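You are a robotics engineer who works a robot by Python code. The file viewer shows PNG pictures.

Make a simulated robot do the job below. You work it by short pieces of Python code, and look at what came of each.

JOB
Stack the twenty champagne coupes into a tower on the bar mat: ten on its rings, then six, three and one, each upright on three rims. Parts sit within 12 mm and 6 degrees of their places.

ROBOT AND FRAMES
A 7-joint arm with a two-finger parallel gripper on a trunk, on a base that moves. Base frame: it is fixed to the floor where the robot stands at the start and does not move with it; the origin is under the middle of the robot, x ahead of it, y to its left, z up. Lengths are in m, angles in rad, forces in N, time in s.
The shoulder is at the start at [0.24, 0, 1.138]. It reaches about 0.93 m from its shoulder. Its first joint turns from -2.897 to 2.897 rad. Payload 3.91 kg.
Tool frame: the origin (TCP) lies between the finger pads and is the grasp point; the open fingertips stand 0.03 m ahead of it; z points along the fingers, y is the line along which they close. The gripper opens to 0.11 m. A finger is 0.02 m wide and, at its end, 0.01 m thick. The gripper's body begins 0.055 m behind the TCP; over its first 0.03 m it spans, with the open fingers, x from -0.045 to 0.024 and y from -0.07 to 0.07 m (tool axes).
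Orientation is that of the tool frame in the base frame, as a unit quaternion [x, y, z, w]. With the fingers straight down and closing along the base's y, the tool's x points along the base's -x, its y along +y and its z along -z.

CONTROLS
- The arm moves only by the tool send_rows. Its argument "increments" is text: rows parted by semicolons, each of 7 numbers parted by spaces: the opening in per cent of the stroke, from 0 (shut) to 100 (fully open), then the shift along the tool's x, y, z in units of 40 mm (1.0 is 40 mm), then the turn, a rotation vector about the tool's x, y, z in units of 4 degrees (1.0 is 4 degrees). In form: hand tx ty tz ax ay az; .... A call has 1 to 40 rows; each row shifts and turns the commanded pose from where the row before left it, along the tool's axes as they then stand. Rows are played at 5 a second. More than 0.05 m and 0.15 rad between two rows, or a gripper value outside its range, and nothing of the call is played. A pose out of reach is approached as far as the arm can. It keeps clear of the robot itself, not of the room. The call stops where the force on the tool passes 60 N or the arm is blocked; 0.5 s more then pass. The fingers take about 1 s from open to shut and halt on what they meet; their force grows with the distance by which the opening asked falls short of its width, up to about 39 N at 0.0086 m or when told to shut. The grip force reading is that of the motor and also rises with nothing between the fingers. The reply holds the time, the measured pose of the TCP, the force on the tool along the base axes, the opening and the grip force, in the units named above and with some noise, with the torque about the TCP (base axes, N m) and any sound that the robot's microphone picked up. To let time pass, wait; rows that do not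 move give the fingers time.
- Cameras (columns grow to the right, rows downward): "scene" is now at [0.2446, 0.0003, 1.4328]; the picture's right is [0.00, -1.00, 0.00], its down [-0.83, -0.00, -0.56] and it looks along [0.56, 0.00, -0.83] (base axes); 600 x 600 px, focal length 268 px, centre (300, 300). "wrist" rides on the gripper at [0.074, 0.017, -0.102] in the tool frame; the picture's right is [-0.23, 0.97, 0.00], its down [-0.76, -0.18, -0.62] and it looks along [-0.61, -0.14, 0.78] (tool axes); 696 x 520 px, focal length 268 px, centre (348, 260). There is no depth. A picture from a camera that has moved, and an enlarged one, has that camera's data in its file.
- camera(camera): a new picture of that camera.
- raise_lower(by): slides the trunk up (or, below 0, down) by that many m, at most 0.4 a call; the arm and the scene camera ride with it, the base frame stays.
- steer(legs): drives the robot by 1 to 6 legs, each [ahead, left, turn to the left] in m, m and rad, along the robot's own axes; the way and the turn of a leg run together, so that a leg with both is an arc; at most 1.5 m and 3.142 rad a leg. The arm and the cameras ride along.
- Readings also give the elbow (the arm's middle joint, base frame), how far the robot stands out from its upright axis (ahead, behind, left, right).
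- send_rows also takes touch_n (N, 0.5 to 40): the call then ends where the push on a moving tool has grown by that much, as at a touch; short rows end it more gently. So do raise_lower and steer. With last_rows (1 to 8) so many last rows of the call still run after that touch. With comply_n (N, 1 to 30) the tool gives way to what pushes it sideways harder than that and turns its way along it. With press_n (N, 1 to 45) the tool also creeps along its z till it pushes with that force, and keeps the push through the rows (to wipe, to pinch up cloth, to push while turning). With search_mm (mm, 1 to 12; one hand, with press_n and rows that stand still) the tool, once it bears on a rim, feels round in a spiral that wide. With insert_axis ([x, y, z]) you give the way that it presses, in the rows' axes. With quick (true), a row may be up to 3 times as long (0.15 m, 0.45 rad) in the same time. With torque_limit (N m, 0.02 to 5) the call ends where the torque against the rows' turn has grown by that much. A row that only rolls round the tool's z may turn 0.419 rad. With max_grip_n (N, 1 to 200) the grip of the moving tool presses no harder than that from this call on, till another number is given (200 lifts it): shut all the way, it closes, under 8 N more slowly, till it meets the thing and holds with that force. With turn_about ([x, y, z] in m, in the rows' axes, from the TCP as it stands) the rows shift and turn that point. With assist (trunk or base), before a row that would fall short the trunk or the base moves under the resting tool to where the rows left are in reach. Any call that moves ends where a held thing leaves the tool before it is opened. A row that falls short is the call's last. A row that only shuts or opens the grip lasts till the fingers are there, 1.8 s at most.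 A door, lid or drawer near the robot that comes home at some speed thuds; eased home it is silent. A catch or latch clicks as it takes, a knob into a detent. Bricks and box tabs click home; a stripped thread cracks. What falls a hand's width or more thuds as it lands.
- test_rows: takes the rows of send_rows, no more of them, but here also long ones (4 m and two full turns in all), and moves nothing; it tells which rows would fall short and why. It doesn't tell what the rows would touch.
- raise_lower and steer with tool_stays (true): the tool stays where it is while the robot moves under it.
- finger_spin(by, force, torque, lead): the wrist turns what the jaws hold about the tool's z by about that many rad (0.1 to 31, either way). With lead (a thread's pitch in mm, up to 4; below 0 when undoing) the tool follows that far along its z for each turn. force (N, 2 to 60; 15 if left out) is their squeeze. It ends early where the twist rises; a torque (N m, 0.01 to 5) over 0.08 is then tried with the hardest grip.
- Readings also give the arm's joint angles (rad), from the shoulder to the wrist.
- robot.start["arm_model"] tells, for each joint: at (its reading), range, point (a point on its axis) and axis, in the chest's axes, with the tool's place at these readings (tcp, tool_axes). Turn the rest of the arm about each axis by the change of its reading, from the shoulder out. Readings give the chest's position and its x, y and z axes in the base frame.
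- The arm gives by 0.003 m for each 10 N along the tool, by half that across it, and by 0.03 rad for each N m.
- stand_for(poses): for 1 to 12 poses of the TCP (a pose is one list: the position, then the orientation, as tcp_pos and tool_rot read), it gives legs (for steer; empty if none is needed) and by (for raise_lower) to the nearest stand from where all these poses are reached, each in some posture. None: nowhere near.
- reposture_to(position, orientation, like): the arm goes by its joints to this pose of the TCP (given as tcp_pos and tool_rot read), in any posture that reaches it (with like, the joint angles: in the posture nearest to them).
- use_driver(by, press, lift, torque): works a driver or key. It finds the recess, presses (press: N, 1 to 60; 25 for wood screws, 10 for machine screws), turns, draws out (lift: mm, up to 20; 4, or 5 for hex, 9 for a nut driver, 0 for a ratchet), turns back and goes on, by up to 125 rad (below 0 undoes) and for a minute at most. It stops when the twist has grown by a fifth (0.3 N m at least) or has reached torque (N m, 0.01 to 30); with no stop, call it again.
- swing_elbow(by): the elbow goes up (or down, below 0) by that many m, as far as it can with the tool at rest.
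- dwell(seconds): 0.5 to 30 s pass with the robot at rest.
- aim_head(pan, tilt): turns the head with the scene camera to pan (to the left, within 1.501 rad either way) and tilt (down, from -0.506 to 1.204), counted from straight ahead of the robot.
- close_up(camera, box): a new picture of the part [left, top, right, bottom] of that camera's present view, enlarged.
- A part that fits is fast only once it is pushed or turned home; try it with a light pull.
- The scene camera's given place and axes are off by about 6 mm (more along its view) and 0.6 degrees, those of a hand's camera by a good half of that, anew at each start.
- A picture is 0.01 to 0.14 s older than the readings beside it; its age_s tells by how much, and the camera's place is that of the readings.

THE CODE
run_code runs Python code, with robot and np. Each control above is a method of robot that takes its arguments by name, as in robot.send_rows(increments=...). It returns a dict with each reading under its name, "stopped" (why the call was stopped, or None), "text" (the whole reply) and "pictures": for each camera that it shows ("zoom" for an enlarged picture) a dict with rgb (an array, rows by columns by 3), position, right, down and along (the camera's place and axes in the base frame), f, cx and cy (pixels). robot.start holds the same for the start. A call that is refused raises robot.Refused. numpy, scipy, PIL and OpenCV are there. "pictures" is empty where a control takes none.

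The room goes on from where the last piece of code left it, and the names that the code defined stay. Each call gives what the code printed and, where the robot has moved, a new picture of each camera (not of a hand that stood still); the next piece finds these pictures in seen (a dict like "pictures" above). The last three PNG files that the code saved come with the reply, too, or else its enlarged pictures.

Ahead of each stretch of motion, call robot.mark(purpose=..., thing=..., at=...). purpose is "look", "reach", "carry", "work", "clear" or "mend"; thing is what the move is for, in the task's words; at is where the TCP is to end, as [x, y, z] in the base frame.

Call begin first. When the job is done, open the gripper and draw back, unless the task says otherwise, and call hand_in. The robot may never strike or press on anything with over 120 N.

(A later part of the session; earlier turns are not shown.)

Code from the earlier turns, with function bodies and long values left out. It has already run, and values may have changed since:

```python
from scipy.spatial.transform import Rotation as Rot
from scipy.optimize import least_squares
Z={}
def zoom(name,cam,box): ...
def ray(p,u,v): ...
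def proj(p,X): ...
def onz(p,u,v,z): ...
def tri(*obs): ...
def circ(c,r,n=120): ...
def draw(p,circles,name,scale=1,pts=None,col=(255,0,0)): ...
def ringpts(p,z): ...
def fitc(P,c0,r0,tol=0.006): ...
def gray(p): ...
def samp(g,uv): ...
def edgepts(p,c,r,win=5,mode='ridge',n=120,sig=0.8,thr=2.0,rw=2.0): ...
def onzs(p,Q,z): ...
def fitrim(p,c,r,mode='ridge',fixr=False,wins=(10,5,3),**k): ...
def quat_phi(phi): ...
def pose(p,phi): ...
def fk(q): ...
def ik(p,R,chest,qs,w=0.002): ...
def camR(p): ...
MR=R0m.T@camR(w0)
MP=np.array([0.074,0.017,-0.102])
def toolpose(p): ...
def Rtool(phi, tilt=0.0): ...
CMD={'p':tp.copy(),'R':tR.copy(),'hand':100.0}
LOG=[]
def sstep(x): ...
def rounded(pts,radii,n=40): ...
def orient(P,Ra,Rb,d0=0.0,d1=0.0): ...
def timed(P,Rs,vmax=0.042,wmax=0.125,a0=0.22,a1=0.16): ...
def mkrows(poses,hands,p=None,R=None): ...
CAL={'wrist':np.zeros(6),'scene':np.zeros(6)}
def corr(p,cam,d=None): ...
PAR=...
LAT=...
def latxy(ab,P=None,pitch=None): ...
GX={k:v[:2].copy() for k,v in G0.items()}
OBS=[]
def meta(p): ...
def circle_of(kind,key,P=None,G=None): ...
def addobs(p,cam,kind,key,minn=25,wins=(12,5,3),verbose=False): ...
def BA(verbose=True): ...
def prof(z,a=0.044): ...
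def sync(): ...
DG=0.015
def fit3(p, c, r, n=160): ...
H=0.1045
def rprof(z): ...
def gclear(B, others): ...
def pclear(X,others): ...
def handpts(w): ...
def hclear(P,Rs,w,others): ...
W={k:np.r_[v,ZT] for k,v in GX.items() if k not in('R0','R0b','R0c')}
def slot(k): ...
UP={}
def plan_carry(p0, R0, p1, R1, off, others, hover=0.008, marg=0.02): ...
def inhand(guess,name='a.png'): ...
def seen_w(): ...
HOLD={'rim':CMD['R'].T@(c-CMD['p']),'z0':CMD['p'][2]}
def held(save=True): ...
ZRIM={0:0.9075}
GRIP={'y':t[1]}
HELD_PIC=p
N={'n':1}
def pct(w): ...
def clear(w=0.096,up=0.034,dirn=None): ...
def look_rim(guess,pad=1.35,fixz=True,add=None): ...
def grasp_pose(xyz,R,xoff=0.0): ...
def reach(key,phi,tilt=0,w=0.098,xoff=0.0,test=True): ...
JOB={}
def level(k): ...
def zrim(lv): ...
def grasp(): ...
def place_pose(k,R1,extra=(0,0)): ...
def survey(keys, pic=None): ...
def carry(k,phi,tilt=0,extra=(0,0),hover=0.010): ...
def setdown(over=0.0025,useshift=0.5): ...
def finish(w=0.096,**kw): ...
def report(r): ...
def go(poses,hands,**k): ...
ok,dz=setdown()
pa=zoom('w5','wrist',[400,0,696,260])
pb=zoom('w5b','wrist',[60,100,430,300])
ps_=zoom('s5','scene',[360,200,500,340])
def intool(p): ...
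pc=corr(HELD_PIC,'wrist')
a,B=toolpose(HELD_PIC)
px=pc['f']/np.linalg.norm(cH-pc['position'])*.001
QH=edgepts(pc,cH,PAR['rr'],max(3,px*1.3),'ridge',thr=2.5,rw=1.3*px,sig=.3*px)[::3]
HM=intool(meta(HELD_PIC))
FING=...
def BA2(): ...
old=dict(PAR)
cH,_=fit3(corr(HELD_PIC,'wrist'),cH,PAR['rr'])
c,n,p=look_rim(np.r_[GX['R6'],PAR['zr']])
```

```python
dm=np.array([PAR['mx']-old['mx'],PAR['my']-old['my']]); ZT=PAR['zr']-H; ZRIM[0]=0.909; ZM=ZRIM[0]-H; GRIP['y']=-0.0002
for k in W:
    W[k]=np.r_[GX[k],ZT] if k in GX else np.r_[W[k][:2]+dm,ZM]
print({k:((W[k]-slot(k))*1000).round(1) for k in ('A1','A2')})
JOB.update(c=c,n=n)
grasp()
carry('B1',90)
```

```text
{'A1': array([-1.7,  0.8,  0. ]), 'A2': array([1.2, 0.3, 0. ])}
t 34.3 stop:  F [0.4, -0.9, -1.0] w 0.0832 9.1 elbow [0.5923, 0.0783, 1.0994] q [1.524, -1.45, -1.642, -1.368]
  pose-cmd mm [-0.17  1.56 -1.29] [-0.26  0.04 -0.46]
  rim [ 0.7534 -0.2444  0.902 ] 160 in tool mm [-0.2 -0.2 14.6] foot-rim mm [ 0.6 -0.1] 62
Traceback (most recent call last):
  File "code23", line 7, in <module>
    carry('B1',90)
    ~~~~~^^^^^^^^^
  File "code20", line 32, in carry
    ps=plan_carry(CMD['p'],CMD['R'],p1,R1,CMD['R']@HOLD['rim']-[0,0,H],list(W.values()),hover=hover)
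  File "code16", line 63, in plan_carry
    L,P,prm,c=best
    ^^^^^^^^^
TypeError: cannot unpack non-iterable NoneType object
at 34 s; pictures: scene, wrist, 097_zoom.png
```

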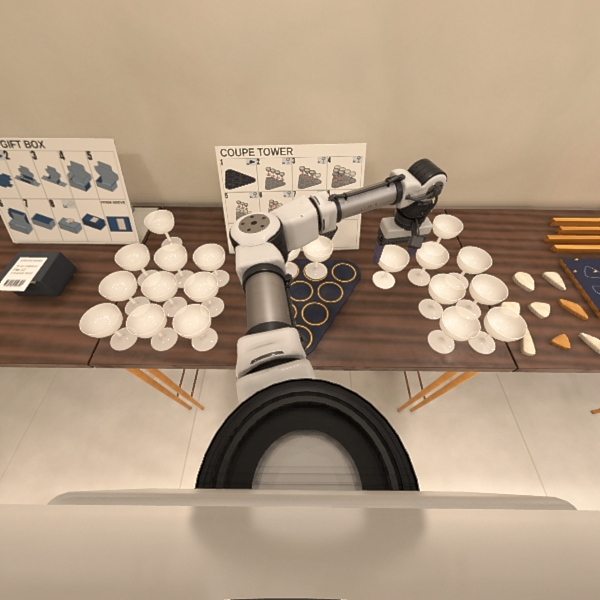

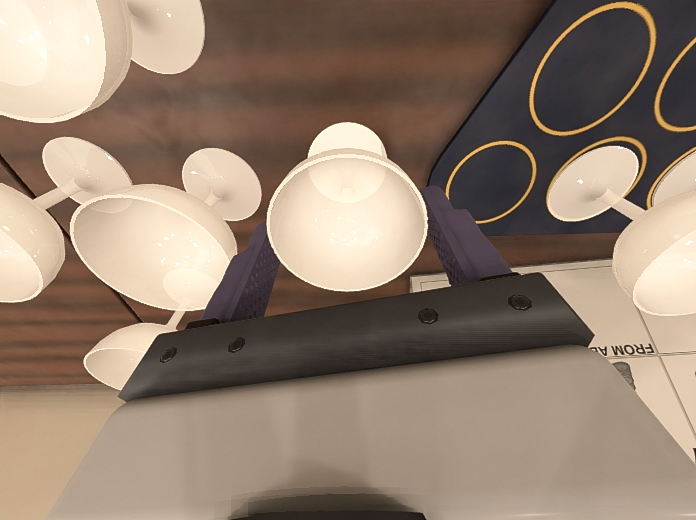

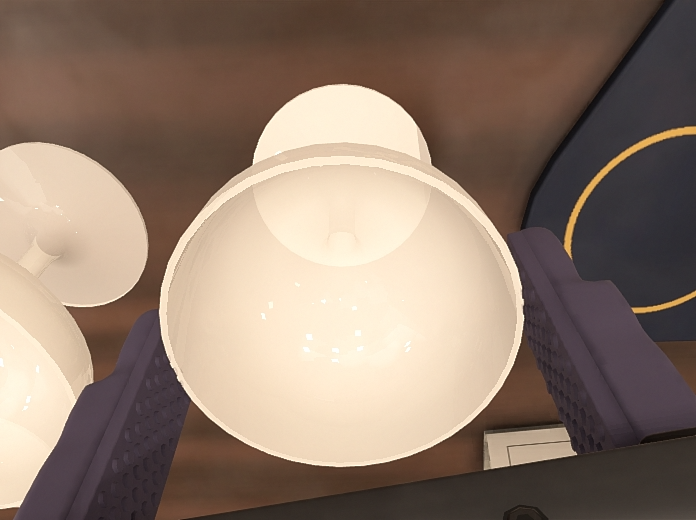

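```python
import itertools,time
def freedir(xy,z,others,rad=0.125):
    v=np.zeros(2)
    for o in others:
        d=xy-o[:2]; n=np.linalg.norm(d)
        if n<rad and abs(o[2]-z)<0.03: v+=d/n
    n=np.linalg.norm(v); return np.r_[v/n,0] if n>0.3 else np.zeros(3)
def plan_carry(p0,R0,p1,R1,off,others,hover=0.010,marg=0.018):
    e0=freedir((p0+off)[:2],(p0+off)[2],others); e1=freedir((p1+off)[:2],(p1+off)[2],others,0.1)
    p1h=p1+[0,0,hover]+e1*0.002; dz=p1[2]-p0[2]; cands=[]
    for h1 in sorted({0.035,0.06,0.09,0.125,0.145,0.17}|{round(max(0.035,dz+a),3) for a in (-0.1,-0.05,0.0,0.035,0.06,0.09,0.14,0.17)}):
      for h2 in (0.035,0.06,0.09,0.125,0.145,0.17):
        for a0 in ((0,0.25,0.6) if e0.any() else (0,)):
          for a1 in ((0,0.25,0.6,1.2) if e1.any() else (0,)):
            A=p0+[0,0,h1]+e0*min(a0*h1,0.06); Bq=p1h+[0,0,h2-hover]+e1*min(a1*(h2-hover),0.06)
            L=np.linalg.norm(A-p0)+np.linalg.norm(Bq-A)+np.linalg.norm(p1h-Bq)
            for j,(f1,f2,rh) in enumerate(((.9,.9,.12),(.9,.55,.08),(.55,.9,.08),(.5,.5,.06))): cands.append((L+j*0.012,A,Bq,f1,f2,rh,(h1,h2,a0,a1)))
    cands.sort(key=lambda x:x[0]); near=[o for o in others if min(np.linalg.norm((p0+(p1-p0)*u)[:2]-o[:2]) for u in np.linspace(0,1,12))<0.2]
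    for m in (marg,0.012,0.009):
      for L,A,Bq,f1,f2,rh,prm in cands:
        P=rounded([p0,A,Bq,p1h],[(np.linalg.norm(A-p0)*f1,rh),(rh,np.linalg.norm(Bq-p1h)*f2)],n=12)
        s=np.r_[0,np.cumsum(np.linalg.norm(np.diff(P,axis=0),axis=1))]
        c=gclear(P+off,near)
        need=np.minimum(m,np.minimum(c[0]-0.0015+0.15*s,max(c[-1],0.003)-0.0015+0.15*(s[-1]-s)))
        if not (c>=need).all(): continue
        Rs=orient(P,R0,R1,0.02,0.035); hc=hclear(P[::3],Rs[::3],0.083,near)
        if (hc<np.minimum(0.015,np.minimum(hc[0]-0.002+0.15*s[::3],hc[-1]-0.002+0.15*(s[-1]-s[::3])))).any(): continue
        print('  carry',round(s[-1],3),prm,f1,f2,'margin',m,'clr ends',c[0],c[-1],'hand clr',hc.min().round(4))
        return timed(P,Rs,a0=0.16,a1=0.13)
    raise RuntimeError('no path')
t0=time.time()
carry('B1',90); print(time.time()-t0)
```

```text
carry 0.297 (0.035, 0.06, 0.6, 0.6) 0.9 0.9 margin 0.018 clr ends 0.029 0.006 hand clr 0.0163
t 37.8 stop:  F [0.3, 0.2, -1.5] w 0.0832 10.9 elbow [0.4676, 0.2781, 1.1102] q [1.955, -1.496, -1.66, -0.969]
  pose-cmd mm [-0.31 -1.51 -0.54] [ 0.13 -0.29  0.13]
  survey {}
  rim [0.7025 0.0034 0.9187] 152 in tool mm [-0.3 -0.1 14.3] foot-rim mm [1.1 0.3] 50
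  to slot mm [ 2.2  1.4 -9.7] gaps at slot {'A1': 3.5, 'A2': 5.5}
7.359076261520386
at 38 s; pictures: scene, wrist, 103_zoom.png, 104_zoom.png, 105_zoom.png
```

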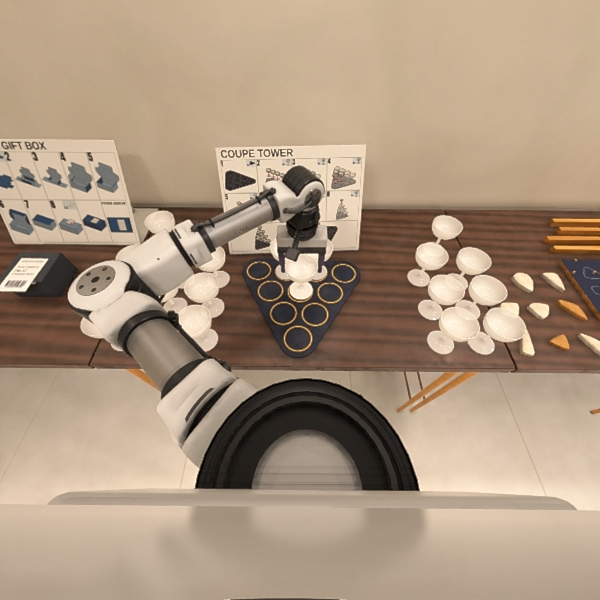

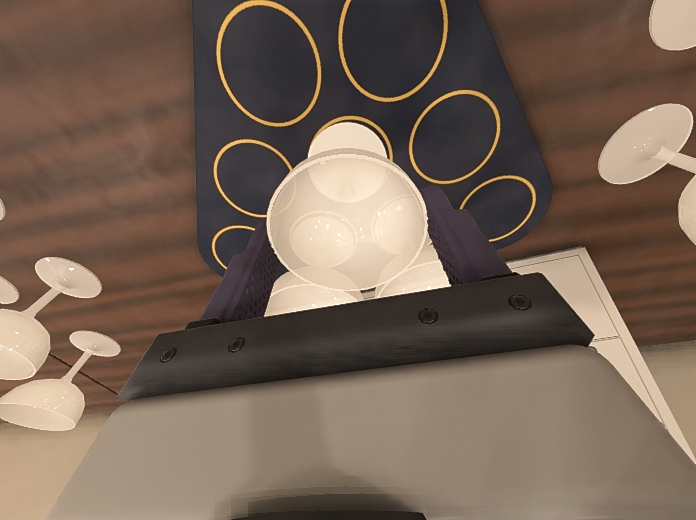

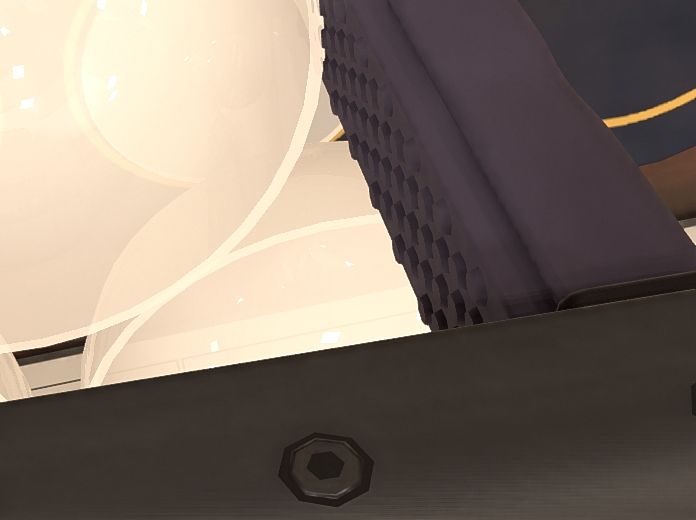

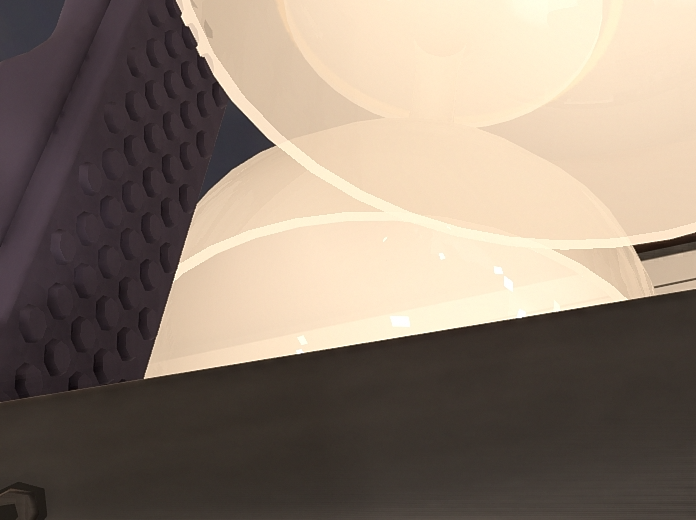

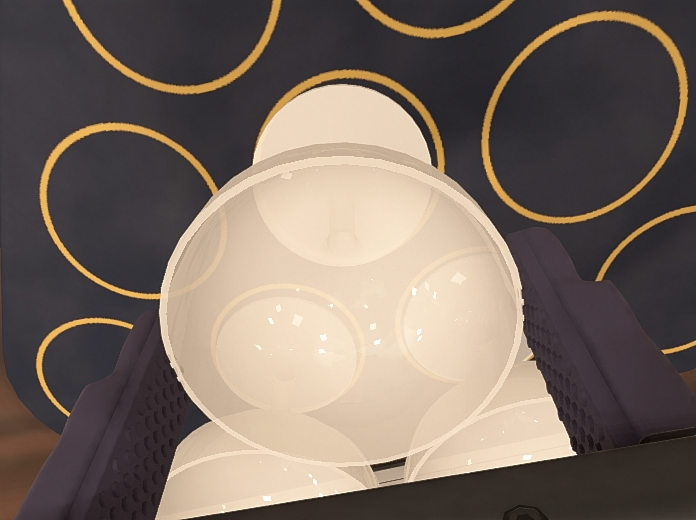

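```python
def ringshift():
    p=robot.close_up(camera='wrist',box=[130,0,570,280])['pictures']['zoom']; pc=corr(p,'wrist'); a=p['rgb'].astype(float); pp=dict(pc); pp['rgb']=np.clip(a[...,0]-a[...,2],0,255)[...,None]; out={}
    for k in LAT:
        c,r=circle_of('ring',k); uv=proj(pc,c)[0]
        if not(0<uv[0]<696 and -40<uv[1]<p['rgb'].shape[0]): continue
        px=p['f']/np.linalg.norm(c-pc['position'])*0.001
        o=fitrim(pp,c,r,fixr=True,wins=[max(3,px*w) for w in (4,3,2)],thr=45,rw=max(2,2.2*px),sig=max(.8,.6*px))
        if o is not None and o[2]>=55: out[k]=(o[0]-c)[:2]
    print('  rings',{k:(v*1000).round(1).tolist() for k,v in out.items()})
    return list(out.values())
def setdown(over=0.0025):
    k=JOB['slot']; c=JOB['c']; f=JOB['f']; sv=JOB['sv']; lv=level(k)
    sh=[v[0][:2]-W[j][:2] for j,v in sv.items() if v[1]>=40]+(ringshift() if lv==0 else [])
    sh=np.sum(sh,0)/(len(sh)+0.5) if sh else np.zeros(2); assert np.linalg.norm(sh)<0.003
    cc=c[:2] if f is None or np.linalg.norm(f[:2]-c[:2])>0.006 else 0.4*c[:2]+0.6*f[:2]
    d=np.r_[slot(k)[:2]+JOB['extra']+sh-cc,0]; g=c[2]-zrim(lv); assert np.linalg.norm(d)<0.007 and 0.002<g<0.02,(d,g)
    z1=max(g-0.0025,0.001); zs=list(z1*np.array([.3,.7,1.0]))+list(np.arange(z1+0.001,g+over+1e-4,0.001))
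    ps=[(CMD['p']+d*min(1,(i+1)/3)-[0,0,z],CMD['R']) for i,z in enumerate(zs)]
    r=go(ps,0,touch_n=2.0); sync(); c,t,f,p=held()
    print('  set',k,'rim-slot mm',((c-np.r_[slot(k)[:2],zrim(lv)])*1000).round(1),'touched',r['stopped'] is not None)
    JOB.update(c=c,f=f,touched=r['stopped'] is not None)
    return r['stopped'] is not None,c[2]-zrim(lv)
def put(**kw):
    ok,dz=setdown(); assert abs(dz)<0.0022 and (ok or dz<0.0008),(ok,dz)
    finish(**kw)
put()
c,n,p=reach('R1',42)
```

```text
rings {'A0': [-0.4, 0.3], 'B0': [-0.0, 0.9], 'B2': [-0.1, 2.0], 'C0': [0.2, 1.2], 'C1': [0.3, 1.6]}
t 39.8 stop: stopped in row 8: the force on the tool changed by as much as was aske F [-0.3, 0.5, 0.7] w 0.0832 11.6 elbow [0.4662, 0.2758, 1.1028] q [1.95, -1.477, -1.649, -0.962]
  pose-cmd mm [-0.8  -0.32  2.94] [-0.05 -0.06 -0.04]
  rim [0.7033 0.0053 0.9093] 159 in tool mm [-0.4 -0.1 14.4] foot-rim mm [1.2 0.1] 52
  set B1 rim-slot mm [-1.4  0.6  0.3] touched True
t 41.5 stop:  F [0.0, 0.4, -0.7] w 0.096 0.1 elbow [0.4672, 0.2782, 1.1177] q [1.95, -1.532, -1.698, -0.967]
  pose-cmd mm [0.54 1.08 0.44] [-0.01 -0.02  0.  ]
  seen rim [0.7045 0.0065 0.9093] 160 off mm [1.2 1.2 0. ]
  placed B1 [-0.8  1.2]
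  reach 0.407 (0.012, 0.02, 0.15) min clr 0.0148 clr at grasp [0.0166]
t 44.7 stop:  F [0.1, 0.2, 0.2] w 0.096 0.0 elbow [0.601, -0.0104, 1.1186] q [1.888, -1.513, -1.658, -0.967]
  pose-cmd mm [ 0.39 -0.93  0.29] [0.15 0.21 0.07]
  seen rim [ 0.5493 -0.3616  0.903 ] 160 off mm [-1.2  0.2  0.9]
at 45 s; pictures: scene, wrist, 110_zoom.png, 114_zoom.png, 119_zoom.png
```

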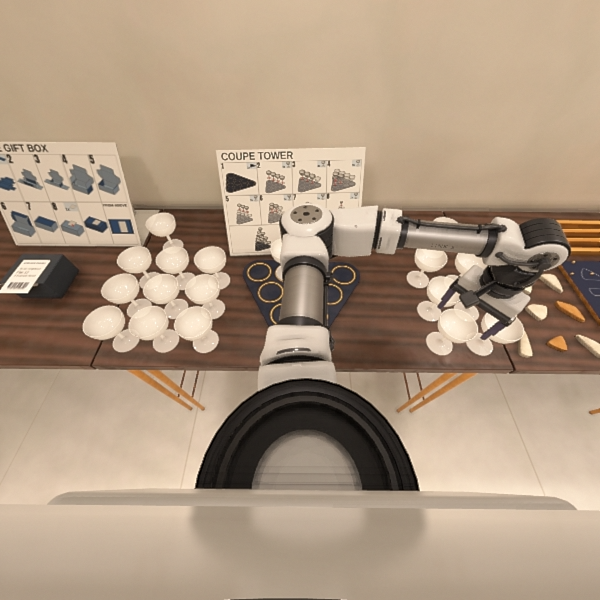

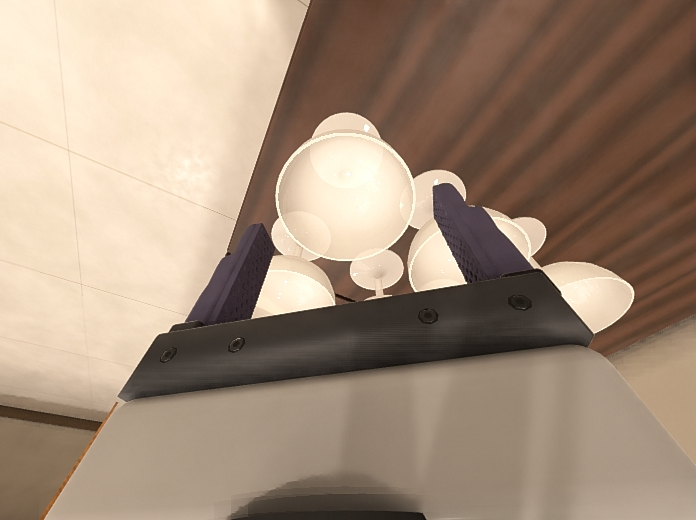

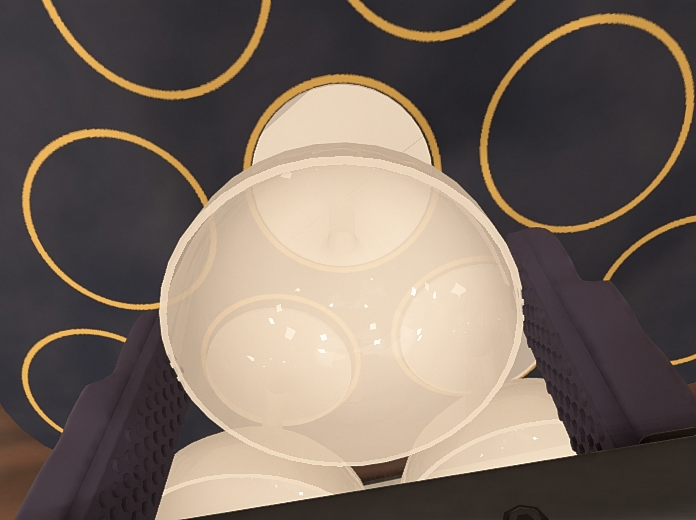

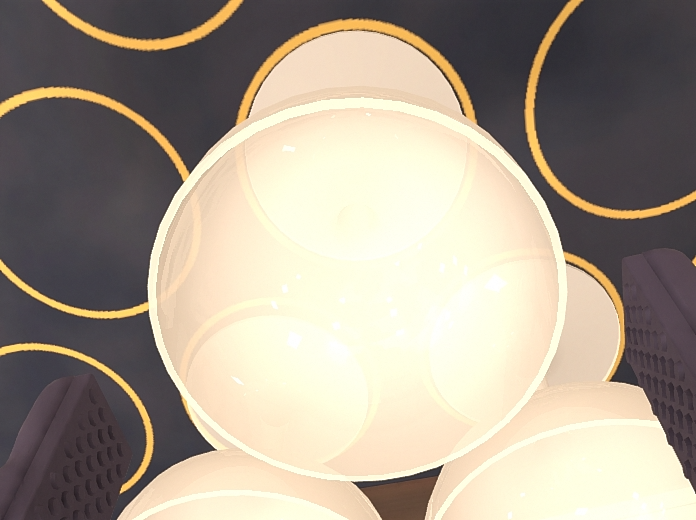

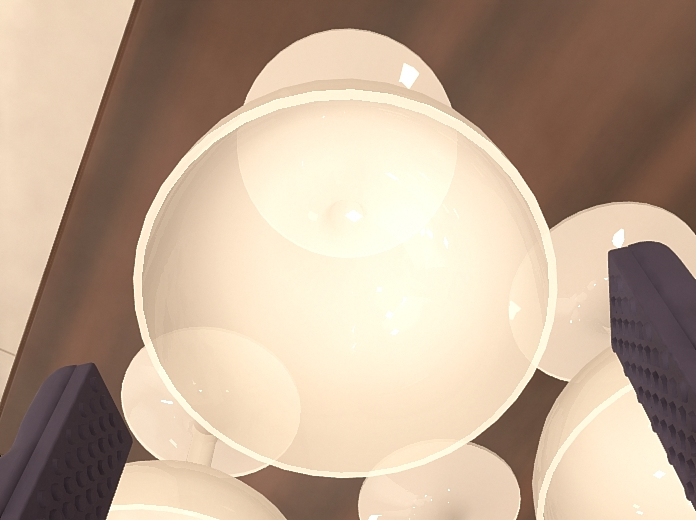

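```python
def sceneshot(box=[215,180,385,360]):
    return robot.close_up(camera='scene',box=box)['pictures']['zoom']
grasp()
carry('B0',30)
put()
sceneshot()
c,n,p=reach('R4',138)
```

```text
t 47.5 stop:  F [-0.3, 0.7, -0.2] w 0.0815 10.0 elbow [0.6005, -0.0013, 1.107] q [1.892, -1.463, -1.63, -0.967]
  pose-cmd mm [ 2.53 -0.6  -0.87] [-0.01 -0.08  0.11]
  rim [ 0.5516 -0.3619  0.9014] 154 in tool mm [ 0.4 -0.2 15.8] foot-rim mm [ 0.5 -0.6] 53
  carry 0.641 (np.float64(0.043), 0.17, 0.6, 0.25) 0.9 0.9 margin 0.018 clr ends 0.015 0.005 hand clr 0.0176
t 52.5 stop:  F [-0.8, 0.0, -0.8] w 0.0815 9.9 elbow [0.4194, 0.3134, 1.146] q [1.904, -1.56, -1.555, 0.291]
  pose-cmd mm [-1.3   0.51  0.13] [ 0.02 -0.09  0.25]
  survey {}
  rim [0.7052 0.095  0.9193] 121 in tool mm [ 0.4 -0.2 15.6] foot-rim mm [-0.7 -0.5] 42
  to slot mm [  2.2  -2.3 -10.3] gaps at slot {'A1': 2.7, 'B1': 3.4}
  rings {'A0': [-0.1, 0.5], 'C0': [-0.3, 0.5], 'D0': [-0.3, 0.5]}
t 54.4 stop: stopped in row 7: the force on the tool changed by as much as was aske F [0.4, -0.1, -0.8] w 0.0815 10.0 elbow [0.4229, 0.3158, 1.1411] q [1.897, -1.543, -1.546, 0.29]
  pose-cmd mm [-1.55 -0.17  2.39] [ 0.07  0.12 -0.03]
  rim [0.706  0.0932 0.9087] 138 in tool mm [ 0.3 -0.2 15.8] foot-rim mm [ 0.2 -0.4] 56
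  set B0 rim-slot mm [-1.4  0.5 -0.3] touched True
t 55.9 stop:  F [0.8, -0.2, 0.6] w 0.0964 0.2 elbow [0.4206, 0.315, 1.1547] q [1.897, -1.593, -1.595, 0.29]
  pose-cmd mm [ 0.99  0.68 -0.83] [-0.18 -0.11 -0.  ]
  seen rim [0.7071 0.0939 0.9087] 158 off mm [1.1 0.7 0.1]
  placed B0 [-0.8  0.9]
  reach 0.467 (0.012, 0.02, 0.15) min clr 0.0148 clr at grasp [0.0267]
t 60.5 stop:  F [-0.2, -0.2, 0.7] w 0.0964 0.1 elbow [0.602, -0.0026, 1.1662] q [1.62, -1.649, -1.529, -2.368]
  pose-cmd mm [-2.14 -1.33  1.17] [ 0.04  0.33 -0.21]
  seen rim [ 0.6492 -0.361   0.9014] 160 off mm [-0.9  0.7 -0.7]
at 61 s; pictures: scene, wrist, 138_zoom.png, 139_zoom.png, 144_zoom.png
```

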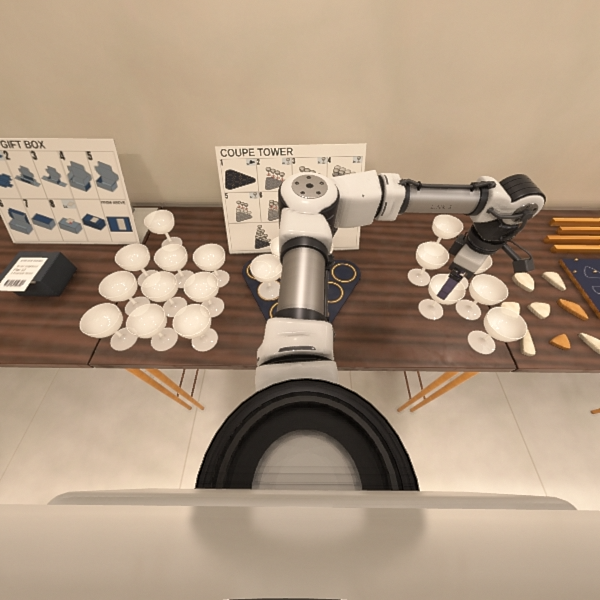

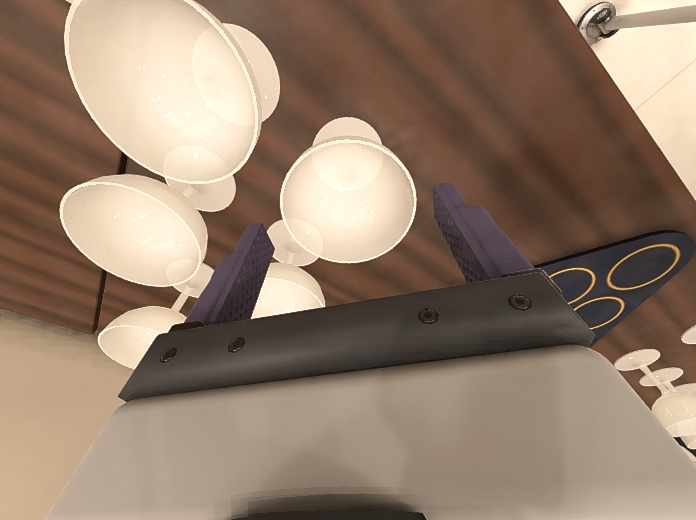

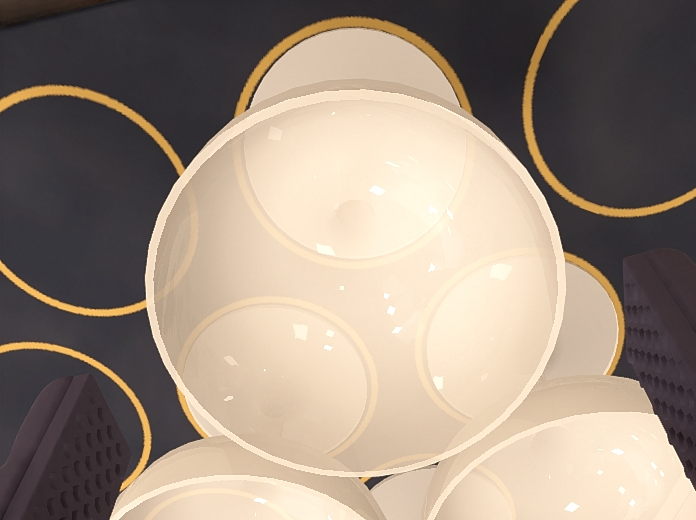

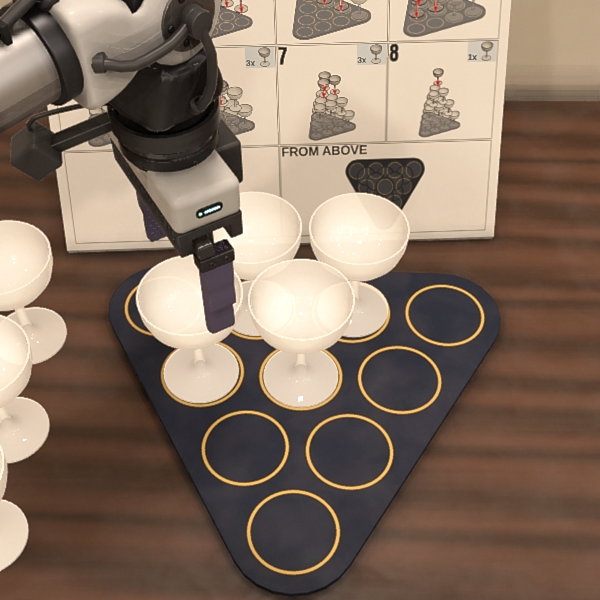

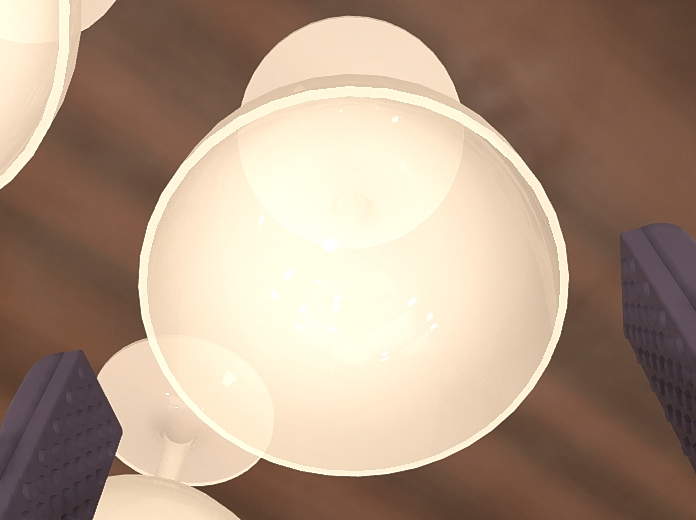

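```python
grasp()
carry('A0',145,extra=(0.0003,0.0007))
put()
sceneshot()
c,n,p=reach('R7',135)
```

```text
t 63.3 stop:  F [-0.4, -0.9, 0.8] w 0.0815 10.6 elbow [0.6019, -0.0032, 1.1558] q [1.628, -1.606, -1.482, -2.372]
  pose-cmd mm [ 0.18  2.6  -0.86] [ 0.1  -0.22 -0.1 ]
  rim [ 0.6493 -0.3584  0.9012] 153 in tool mm [ 0.2 -0.2 14.3] foot-rim mm [ 1.  -0.1] 53
  carry 0.706 (0.09, 0.17, 0.6, 0.25) 0.9 0.9 margin 0.018 clr ends 0.024 0.007 hand clr 0.0253
t 68.6 stop:  F [0.1, -1.0, -1.8] w 0.0813 10.5 elbow [0.4589, 0.2867, 1.1345] q [1.553, -1.56, -1.59, -1.496]
  pose-cmd mm [-0.14 -1.72  1.04] [-0.01  0.14  0.13]
  survey {'A1': ([1.8, 1.8], 91), 'B0': ([1.7, 1.3], 64)}
  rim [0.786  0.1351 0.9199] 153 in tool mm [ 0.1 -0.1 14.5] foot-rim mm [ 0.6 -0.3] 38
  to slot mm [ -0.9  -0.  -10.9] gaps at slot {'A1': 4.6, 'B0': 5.5}
  rings {}
t 70.5 stop: stopped in row 7: the force on the tool changed by as much as was aske F [-0.5, -0.8, 0.0] w 0.0813 10.0 elbow [0.4578, 0.2858, 1.1272] q [1.55, -1.546, -1.58, -1.494]
  pose-cmd mm [-0.26 -0.29  2.42] [-0.11  0.07 -0.02]
  rim [0.7858 0.1362 0.9089] 155 in tool mm [ 0.1 -0.1 14.5] foot-rim mm [ 0.5 -0.1] 32
  set A0 rim-slot mm [ 1.   1.8 -0.1] touched True
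t 72.1 stop:  F [-0.5, 0.3, 0.0] w 0.0963 0.0 elbow [0.459, 0.2865, 1.1441] q [1.548, -1.58, -1.632, -1.496]
  pose-cmd mm [ 1.17 -0.06  0.51] [ 0.13 -0.09  0.  ]
  seen rim [0.787  0.1365 0.9096] 160 off mm [1.2 0.3 0.7]
  placed A0 [1.6 1.9]
  reach 0.501 (0.012, 0.02, 0.15) min clr 0.0148 clr at grasp [0.037]
t 75.8 stop:  F [0.2, 0.1, 0.8] w 0.0963 0.0 elbow [0.6009, -0.0331, 1.1409] q [1.203, -1.552, -1.606, -1.984]
  pose-cmd mm [-1.06  0.91  0.55] [ 0.26 -0.15 -0.2 ]
  seen rim [ 0.7661 -0.3539  0.9025] 160 off mm [1.  2.4 0.4]
at 76 s; pictures: scene, wrist, 163_zoom.png, 164_zoom.png, 169_zoom.png
```

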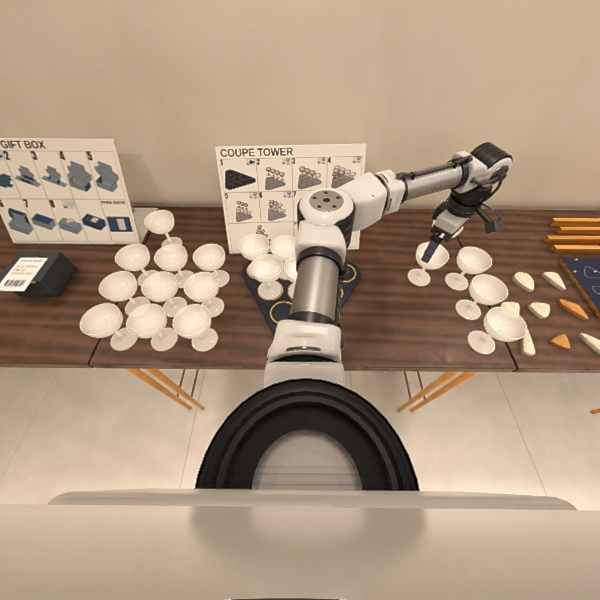

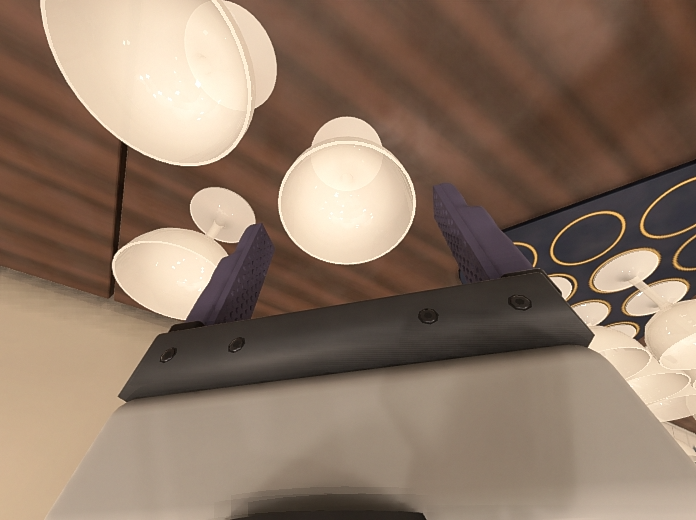

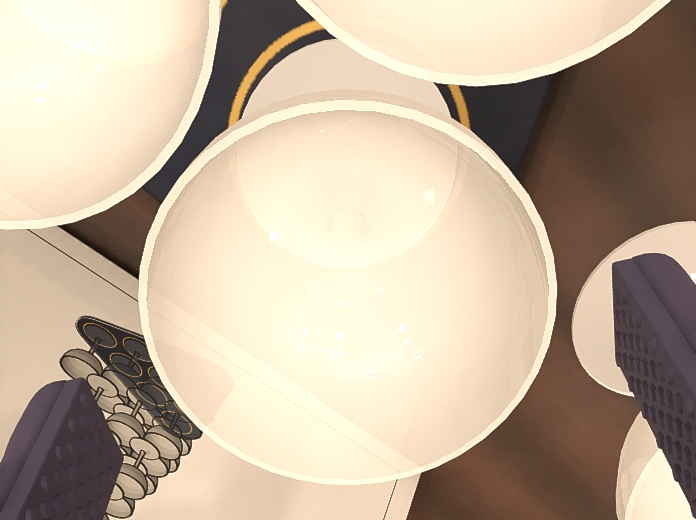

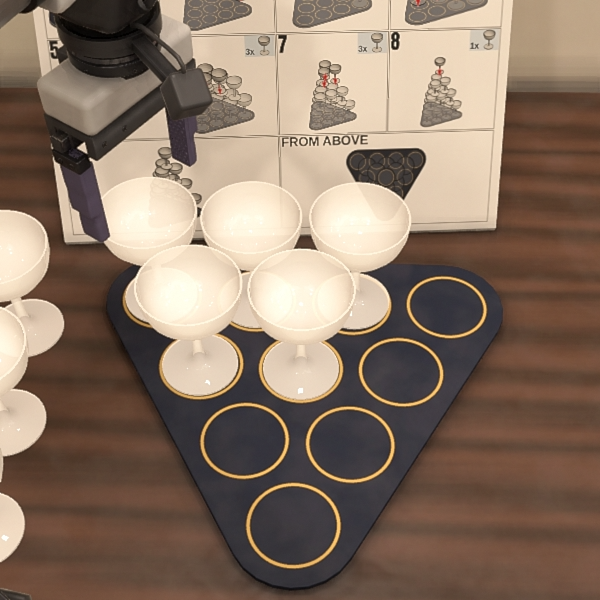

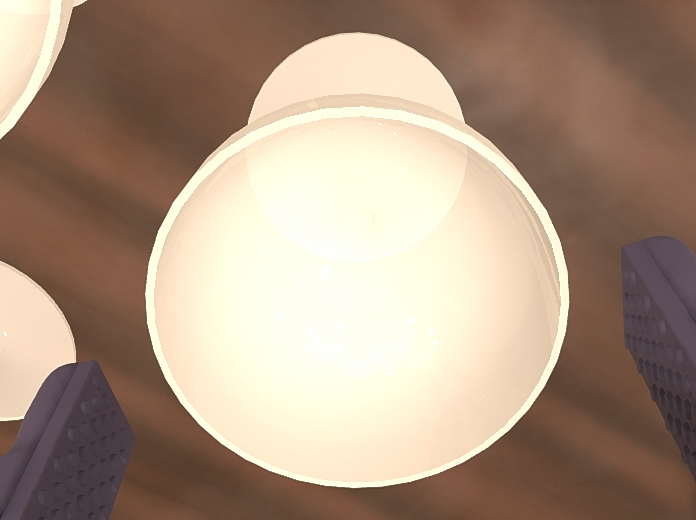

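```python
def asbuilt(keys=None,update=True,minn=60,box=None):
    keys=keys or [k for k in W if k in LAT or k in UP]
    sc=corr(robot.camera(camera='scene')['pictures']['scene'],'scene')
    uv=np.concatenate([proj(sc,circ(np.r_[W[k][:2],z],0.05,12)) for k in keys for z in (zrim(level(k)),zrim(level(k))-H)])
    lo,hi=uv.min(0),uv.max(0); m=(lo+hi)/2; h=max(hi-lo)/2+3
    p=robot.close_up(camera='scene',box=box or [int(max(0,m[0]-h)),int(max(0,m[1]-h)),int(m[0]+h),int(m[1]+h)])['pictures']['zoom']; pc=corr(p,'scene'); out={}
    for k in keys:
        g=np.r_[W[k][:2],zrim(level(k))]; px=p['f']/np.linalg.norm(g-pc['position'])*0.001
        o=fitrim(pc,g,PAR['rr'],fixr=True,wins=[max(2.5,px*a) for a in (2.5,1.6,1.2)],thr=2.5,rw=max(2,1.3*px),sig=max(.8,.3*px))
        if o is not None and o[2]>=minn:
            out[k]=(((o[0][:2]-slot(k)[:2])*1000).round(1).tolist(),o[2])
            if update and np.linalg.norm(o[0][:2]-W[k][:2])<0.004: W[k][:2]=o[0][:2]
    print('  as built (mm off slot)',out); return p
grasp()
carry('B2',146,extra=(0,-0.0008))
put()
asbuilt()
c,n,p=reach('R2',75)
```

```text
t 78.4 stop:  F [0.4, 0.9, -0.4] w 0.0823 11.2 elbow [0.6, -0.03, 1.1275] q [1.201, -1.545, -1.559, -1.979]
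  pose-cmd mm [-0.89 -0.91  0.44] [-0.34  0.03  0.03]
  rim [ 0.7647 -0.3553  0.9024] 160 in tool mm [ 0.7 -0.1 15.5] foot-rim mm [0.5 0.2] 53
  carry 0.295 (0.035, 0.035, 0.6, 0.6) 0.9 0.9 margin 0.018 clr ends 0.028 0.008 hand clr 0.0273
t 81.6 stop:  F [-0.4, 0.0, -1.4] w 0.0823 10.7 elbow [0.5171, 0.2247, 1.1345] q [1.923, -1.576, -1.583, -2.124]
  pose-cmd mm [0.59 0.14 0.19] [ 0.02 -0.1  -0.05]
  survey {'A2': ([0.4, 1.0], 42)}
  rim [ 0.7016 -0.0856  0.9195] 156 in tool mm [ 0.8 -0.1 15.2] foot-rim mm [0.7 0.8] 50
  to slot mm [  0.5   1.6 -10.5] gaps at slot {'A2': 6.1, 'B1': 6.6}
  rings {'A3': [-0.3, 2.7], 'C0': [0.3, 2.4], 'C1': [0.1, 2.7]}
t 83.4 stop: stopped in row 6: the force on the tool changed by as much as was aske F [-0.2, 0.8, -0.2] w 0.0823 11.3 elbow [0.5213, 0.2273, 1.1307] q [1.925, -1.557, -1.574, -2.117]
  pose-cmd mm [-0.62  0.29  2.96] [ 0.05 -0.02  0.05]
  rim [ 0.7012 -0.0823  0.9094] 159 in tool mm [ 0.7 -0.1 15.2] foot-rim mm [ 0.4 -0.3] 47
  set B2 rim-slot mm [-0.9  1.   0.4] touched True
t 85.0 stop:  F [-0.3, -0.3, -0.2] w 0.0965 0.1 elbow [0.5207, 0.229, 1.1418] q [1.923, -1.611, -1.621, -2.119]
  pose-cmd mm [-0.88 -0.45  0.34] [ 0.03 -0.01  0.  ]
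  seen rim [ 0.7006 -0.082   0.9099] 160 off mm [-0.6  0.3  0.5]
  placed B2 [-1.2  1.1]
  as built (mm off slot) {'A1': ([-0.5, 0.2], 119), 'A2': ([1.8, -1.1], 72), 'B1': ([-0.8, -0.0], 116), 'B0': ([0.0, -0.4], 116), 'A0': ([1.0, -0.7], 112), 'B2': ([-0.3, -1.0], 87)}
  reach 0.421 (0.012, 0.02, 0.15) min clr 0.0148 clr at grasp [0.0484]
t 88.6 stop:  F [0.0, -0.1, -1.0] w 0.0965 0.1 elbow [0.5847, -0.1049, 1.1399] q [1.559, -1.588, -1.595, -1.496]
  pose-cmd mm [3.13 0.23 1.26] [-0.51  0.21  0.08]
  seen rim [ 0.5504 -0.4664  0.9023] 160 off mm [-0.1 -0.   0.2]
at 89 s; pictures: scene, wrist, 188_zoom.png, 190_zoom.png, 195_zoom.png
```

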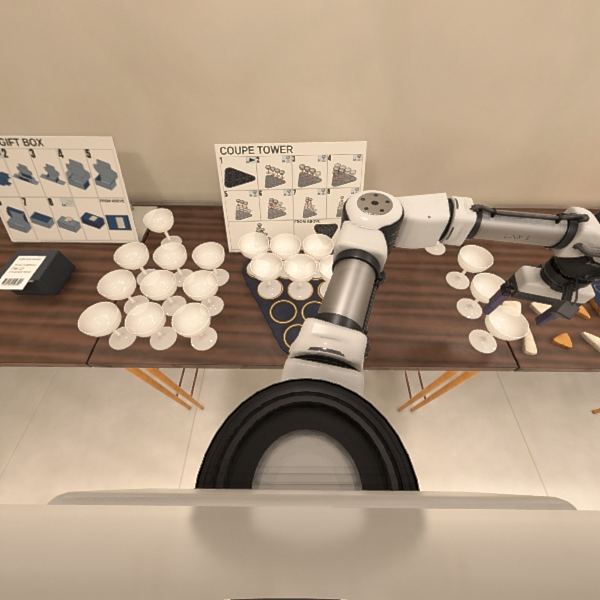

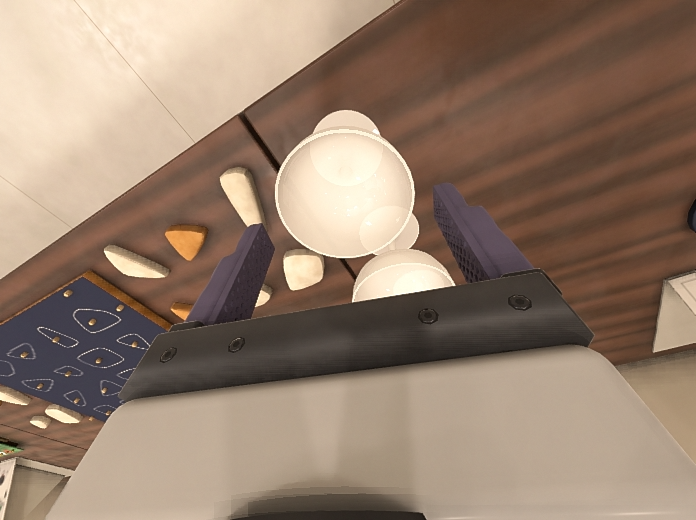

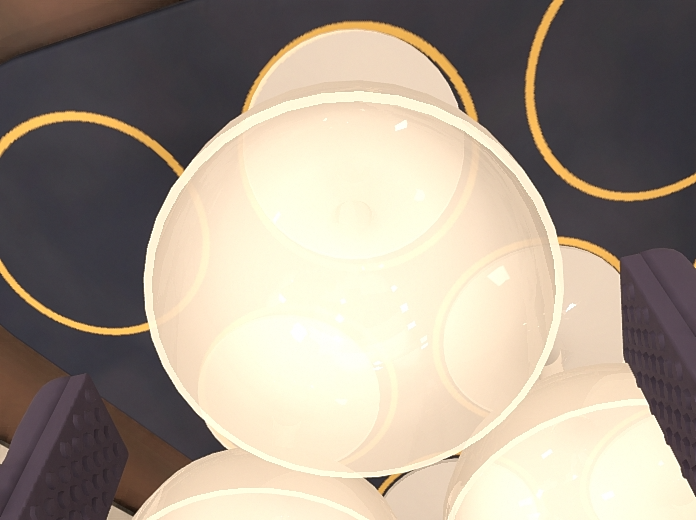

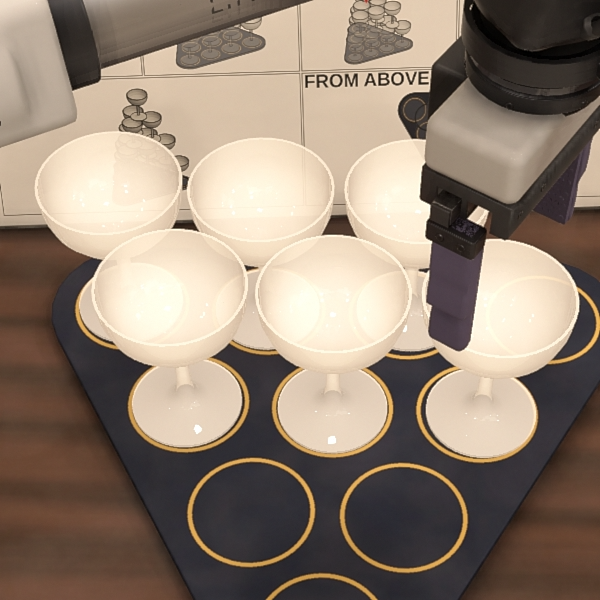

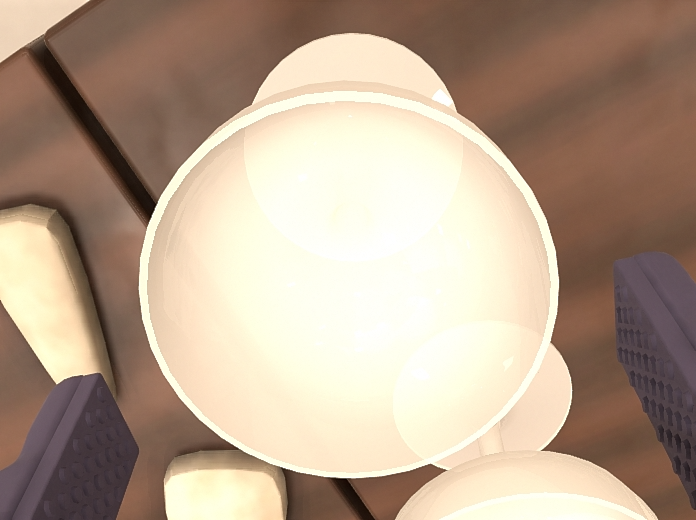

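```python
grasp()
carry('C0',88,extra=(-0.0003,0.0009))
put()
asbuilt()
oth=[v for k,v in W.items() if k in LAT]
for ex in (0,0.001,0.002):
  for xo in (0,-0.003,-0.004,-0.005):
    row=[]
    for phi in (116,118,120):
      R1=Rtool(phi); e=np.array([-.88,-.475])*ex
      g=np.r_[slot('C1')[:2]+e,ZRIM[0]]-R1@np.array([xo,0,DG])
      row.append([round(float(hclear(g[None],Rot.from_matrix(R1[None]),w,oth)[0])*1000,1) for w in (0.083,0.089)])
    print(ex,xo,row)
```

```text
t 91.6 stop:  F [-0.5, 0.7, 0.8] w 0.0805 11.5 elbow [0.5848, -0.1079, 1.131] q [1.559, -1.564, -1.564, -1.508]
  pose-cmd mm [-0.36 -1.23 -0.62] [ 0.51 -0.18  0.01]
  rim [ 0.5505 -0.4675  0.9013] 146 in tool mm [-0.4 -0.1 15.4] foot-rim mm [ 0.4 -0.3] 56
  carry 0.552 (0.035, 0.035, 0.25, 0.6) 0.9 0.9 margin 0.018 clr ends 0.016 0.006 hand clr 0.0287
t 96.2 stop:  F [-0.3, -0.7, -1.4] w 0.0805 11.2 elbow [0.3912, 0.3291, 1.1202] q [2.196, -1.552, -1.632, -0.925]
  pose-cmd mm [ 0.52  1.71 -0.38] [-0.38  0.03 -0.05]
  survey {'B1': ([1.2, 1.9], 25)}
  rim [0.628  0.0534 0.9187] 130 in tool mm [-0.4 -0.3 15.2] foot-rim mm [-0.8 -0.2] 46
  to slot mm [ 1.5 -1.5 -9.7] gaps at slot {'B1': 4.7, 'B0': 4.3}
  rings {'C1': [1.5, 1.9], 'D0': [1.5, 1.9]}
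t 98.1 stop: stopped in row 7: the force on the tool changed by as much as was aske F [0.1, 0.3, 0.1] w 0.0805 11.2 elbow [0.3933, 0.3273, 1.1116] q [2.183, -1.529, -1.623, -0.92]
  pose-cmd mm [-0.56 -0.67  3.23] [ 0.13 -0.02  0.01]
  rim [0.6307 0.0528 0.9097] 144 in tool mm [-0.3 -0.3 15.3] foot-rim mm [-1.6 -2.5] 34
  set C0 rim-slot mm [0.8 1.9 0.7] touched True
t 100.0 stop:  F [-0.5, -0.2, -0.2] w 0.0955 0.1 elbow [0.3943, 0.3253, 1.127] q [2.182, -1.602, -1.669, -0.925]
  pose-cmd mm [ 0.03 -0.22 -0.16] [ 0.14  0.08 -0.06]
  seen rim [0.6308 0.0523 0.9096] 160 off mm [ 0.1 -0.6 -0.1]
  placed C0 [0.9 1.6]
  as built (mm off slot) {'A2': ([1.9, -1.3], 97), 'B1': ([-0.8, -0.3], 72), 'B2': ([-0.2, -1.1], 116), 'C0': ([0.2, -0.7], 120)}
0 0 [[0.0, 0.0], [0.0, 0.0], [0.0, 0.0]]
0 -0.003 [[0.3, 0.0], [1.7, 0.1], [1.2, 0.0]]
0 -0.004 [[1.1, 0.0], [2.5, 1.0], [2.0, 0.3]]
0 -0.005 [[2.0, 0.3], [3.4, 1.9], [2.8, 1.1]]
0.001 0 [[0.0, 0.0], [0.0, 0.0], [0.0, 0.0]]
0.001 -0.003 [[1.2, 0.0], [2.5, 1.0], [2.0, 0.3]]
0.001 -0.004 [[2.0, 0.3], [3.4, 1.9], [2.8, 1.1]]
0.001 -0.005 [[2.8, 1.2], [4.2, 2.8], [3.6, 2.0]]
0.002 0 [[0.0, 0.0], [0.9, 0.0], [0.5, 0.0]]
0.002 -0.003 [[2.0, 0.3], [3.4, 1.9], [2.9, 1.1]]
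0.002 -0.004 [[2.8, 1.2], [4.2, 2.8], [3.7, 2.0]]
0.002 -0.005 [[3.6, 2.1], [5.1, 3.6], [4.5, 2.8]]
at 100 s; pictures: scene, wrist, 210_zoom.png, 214_zoom.png, 216_zoom.png
```

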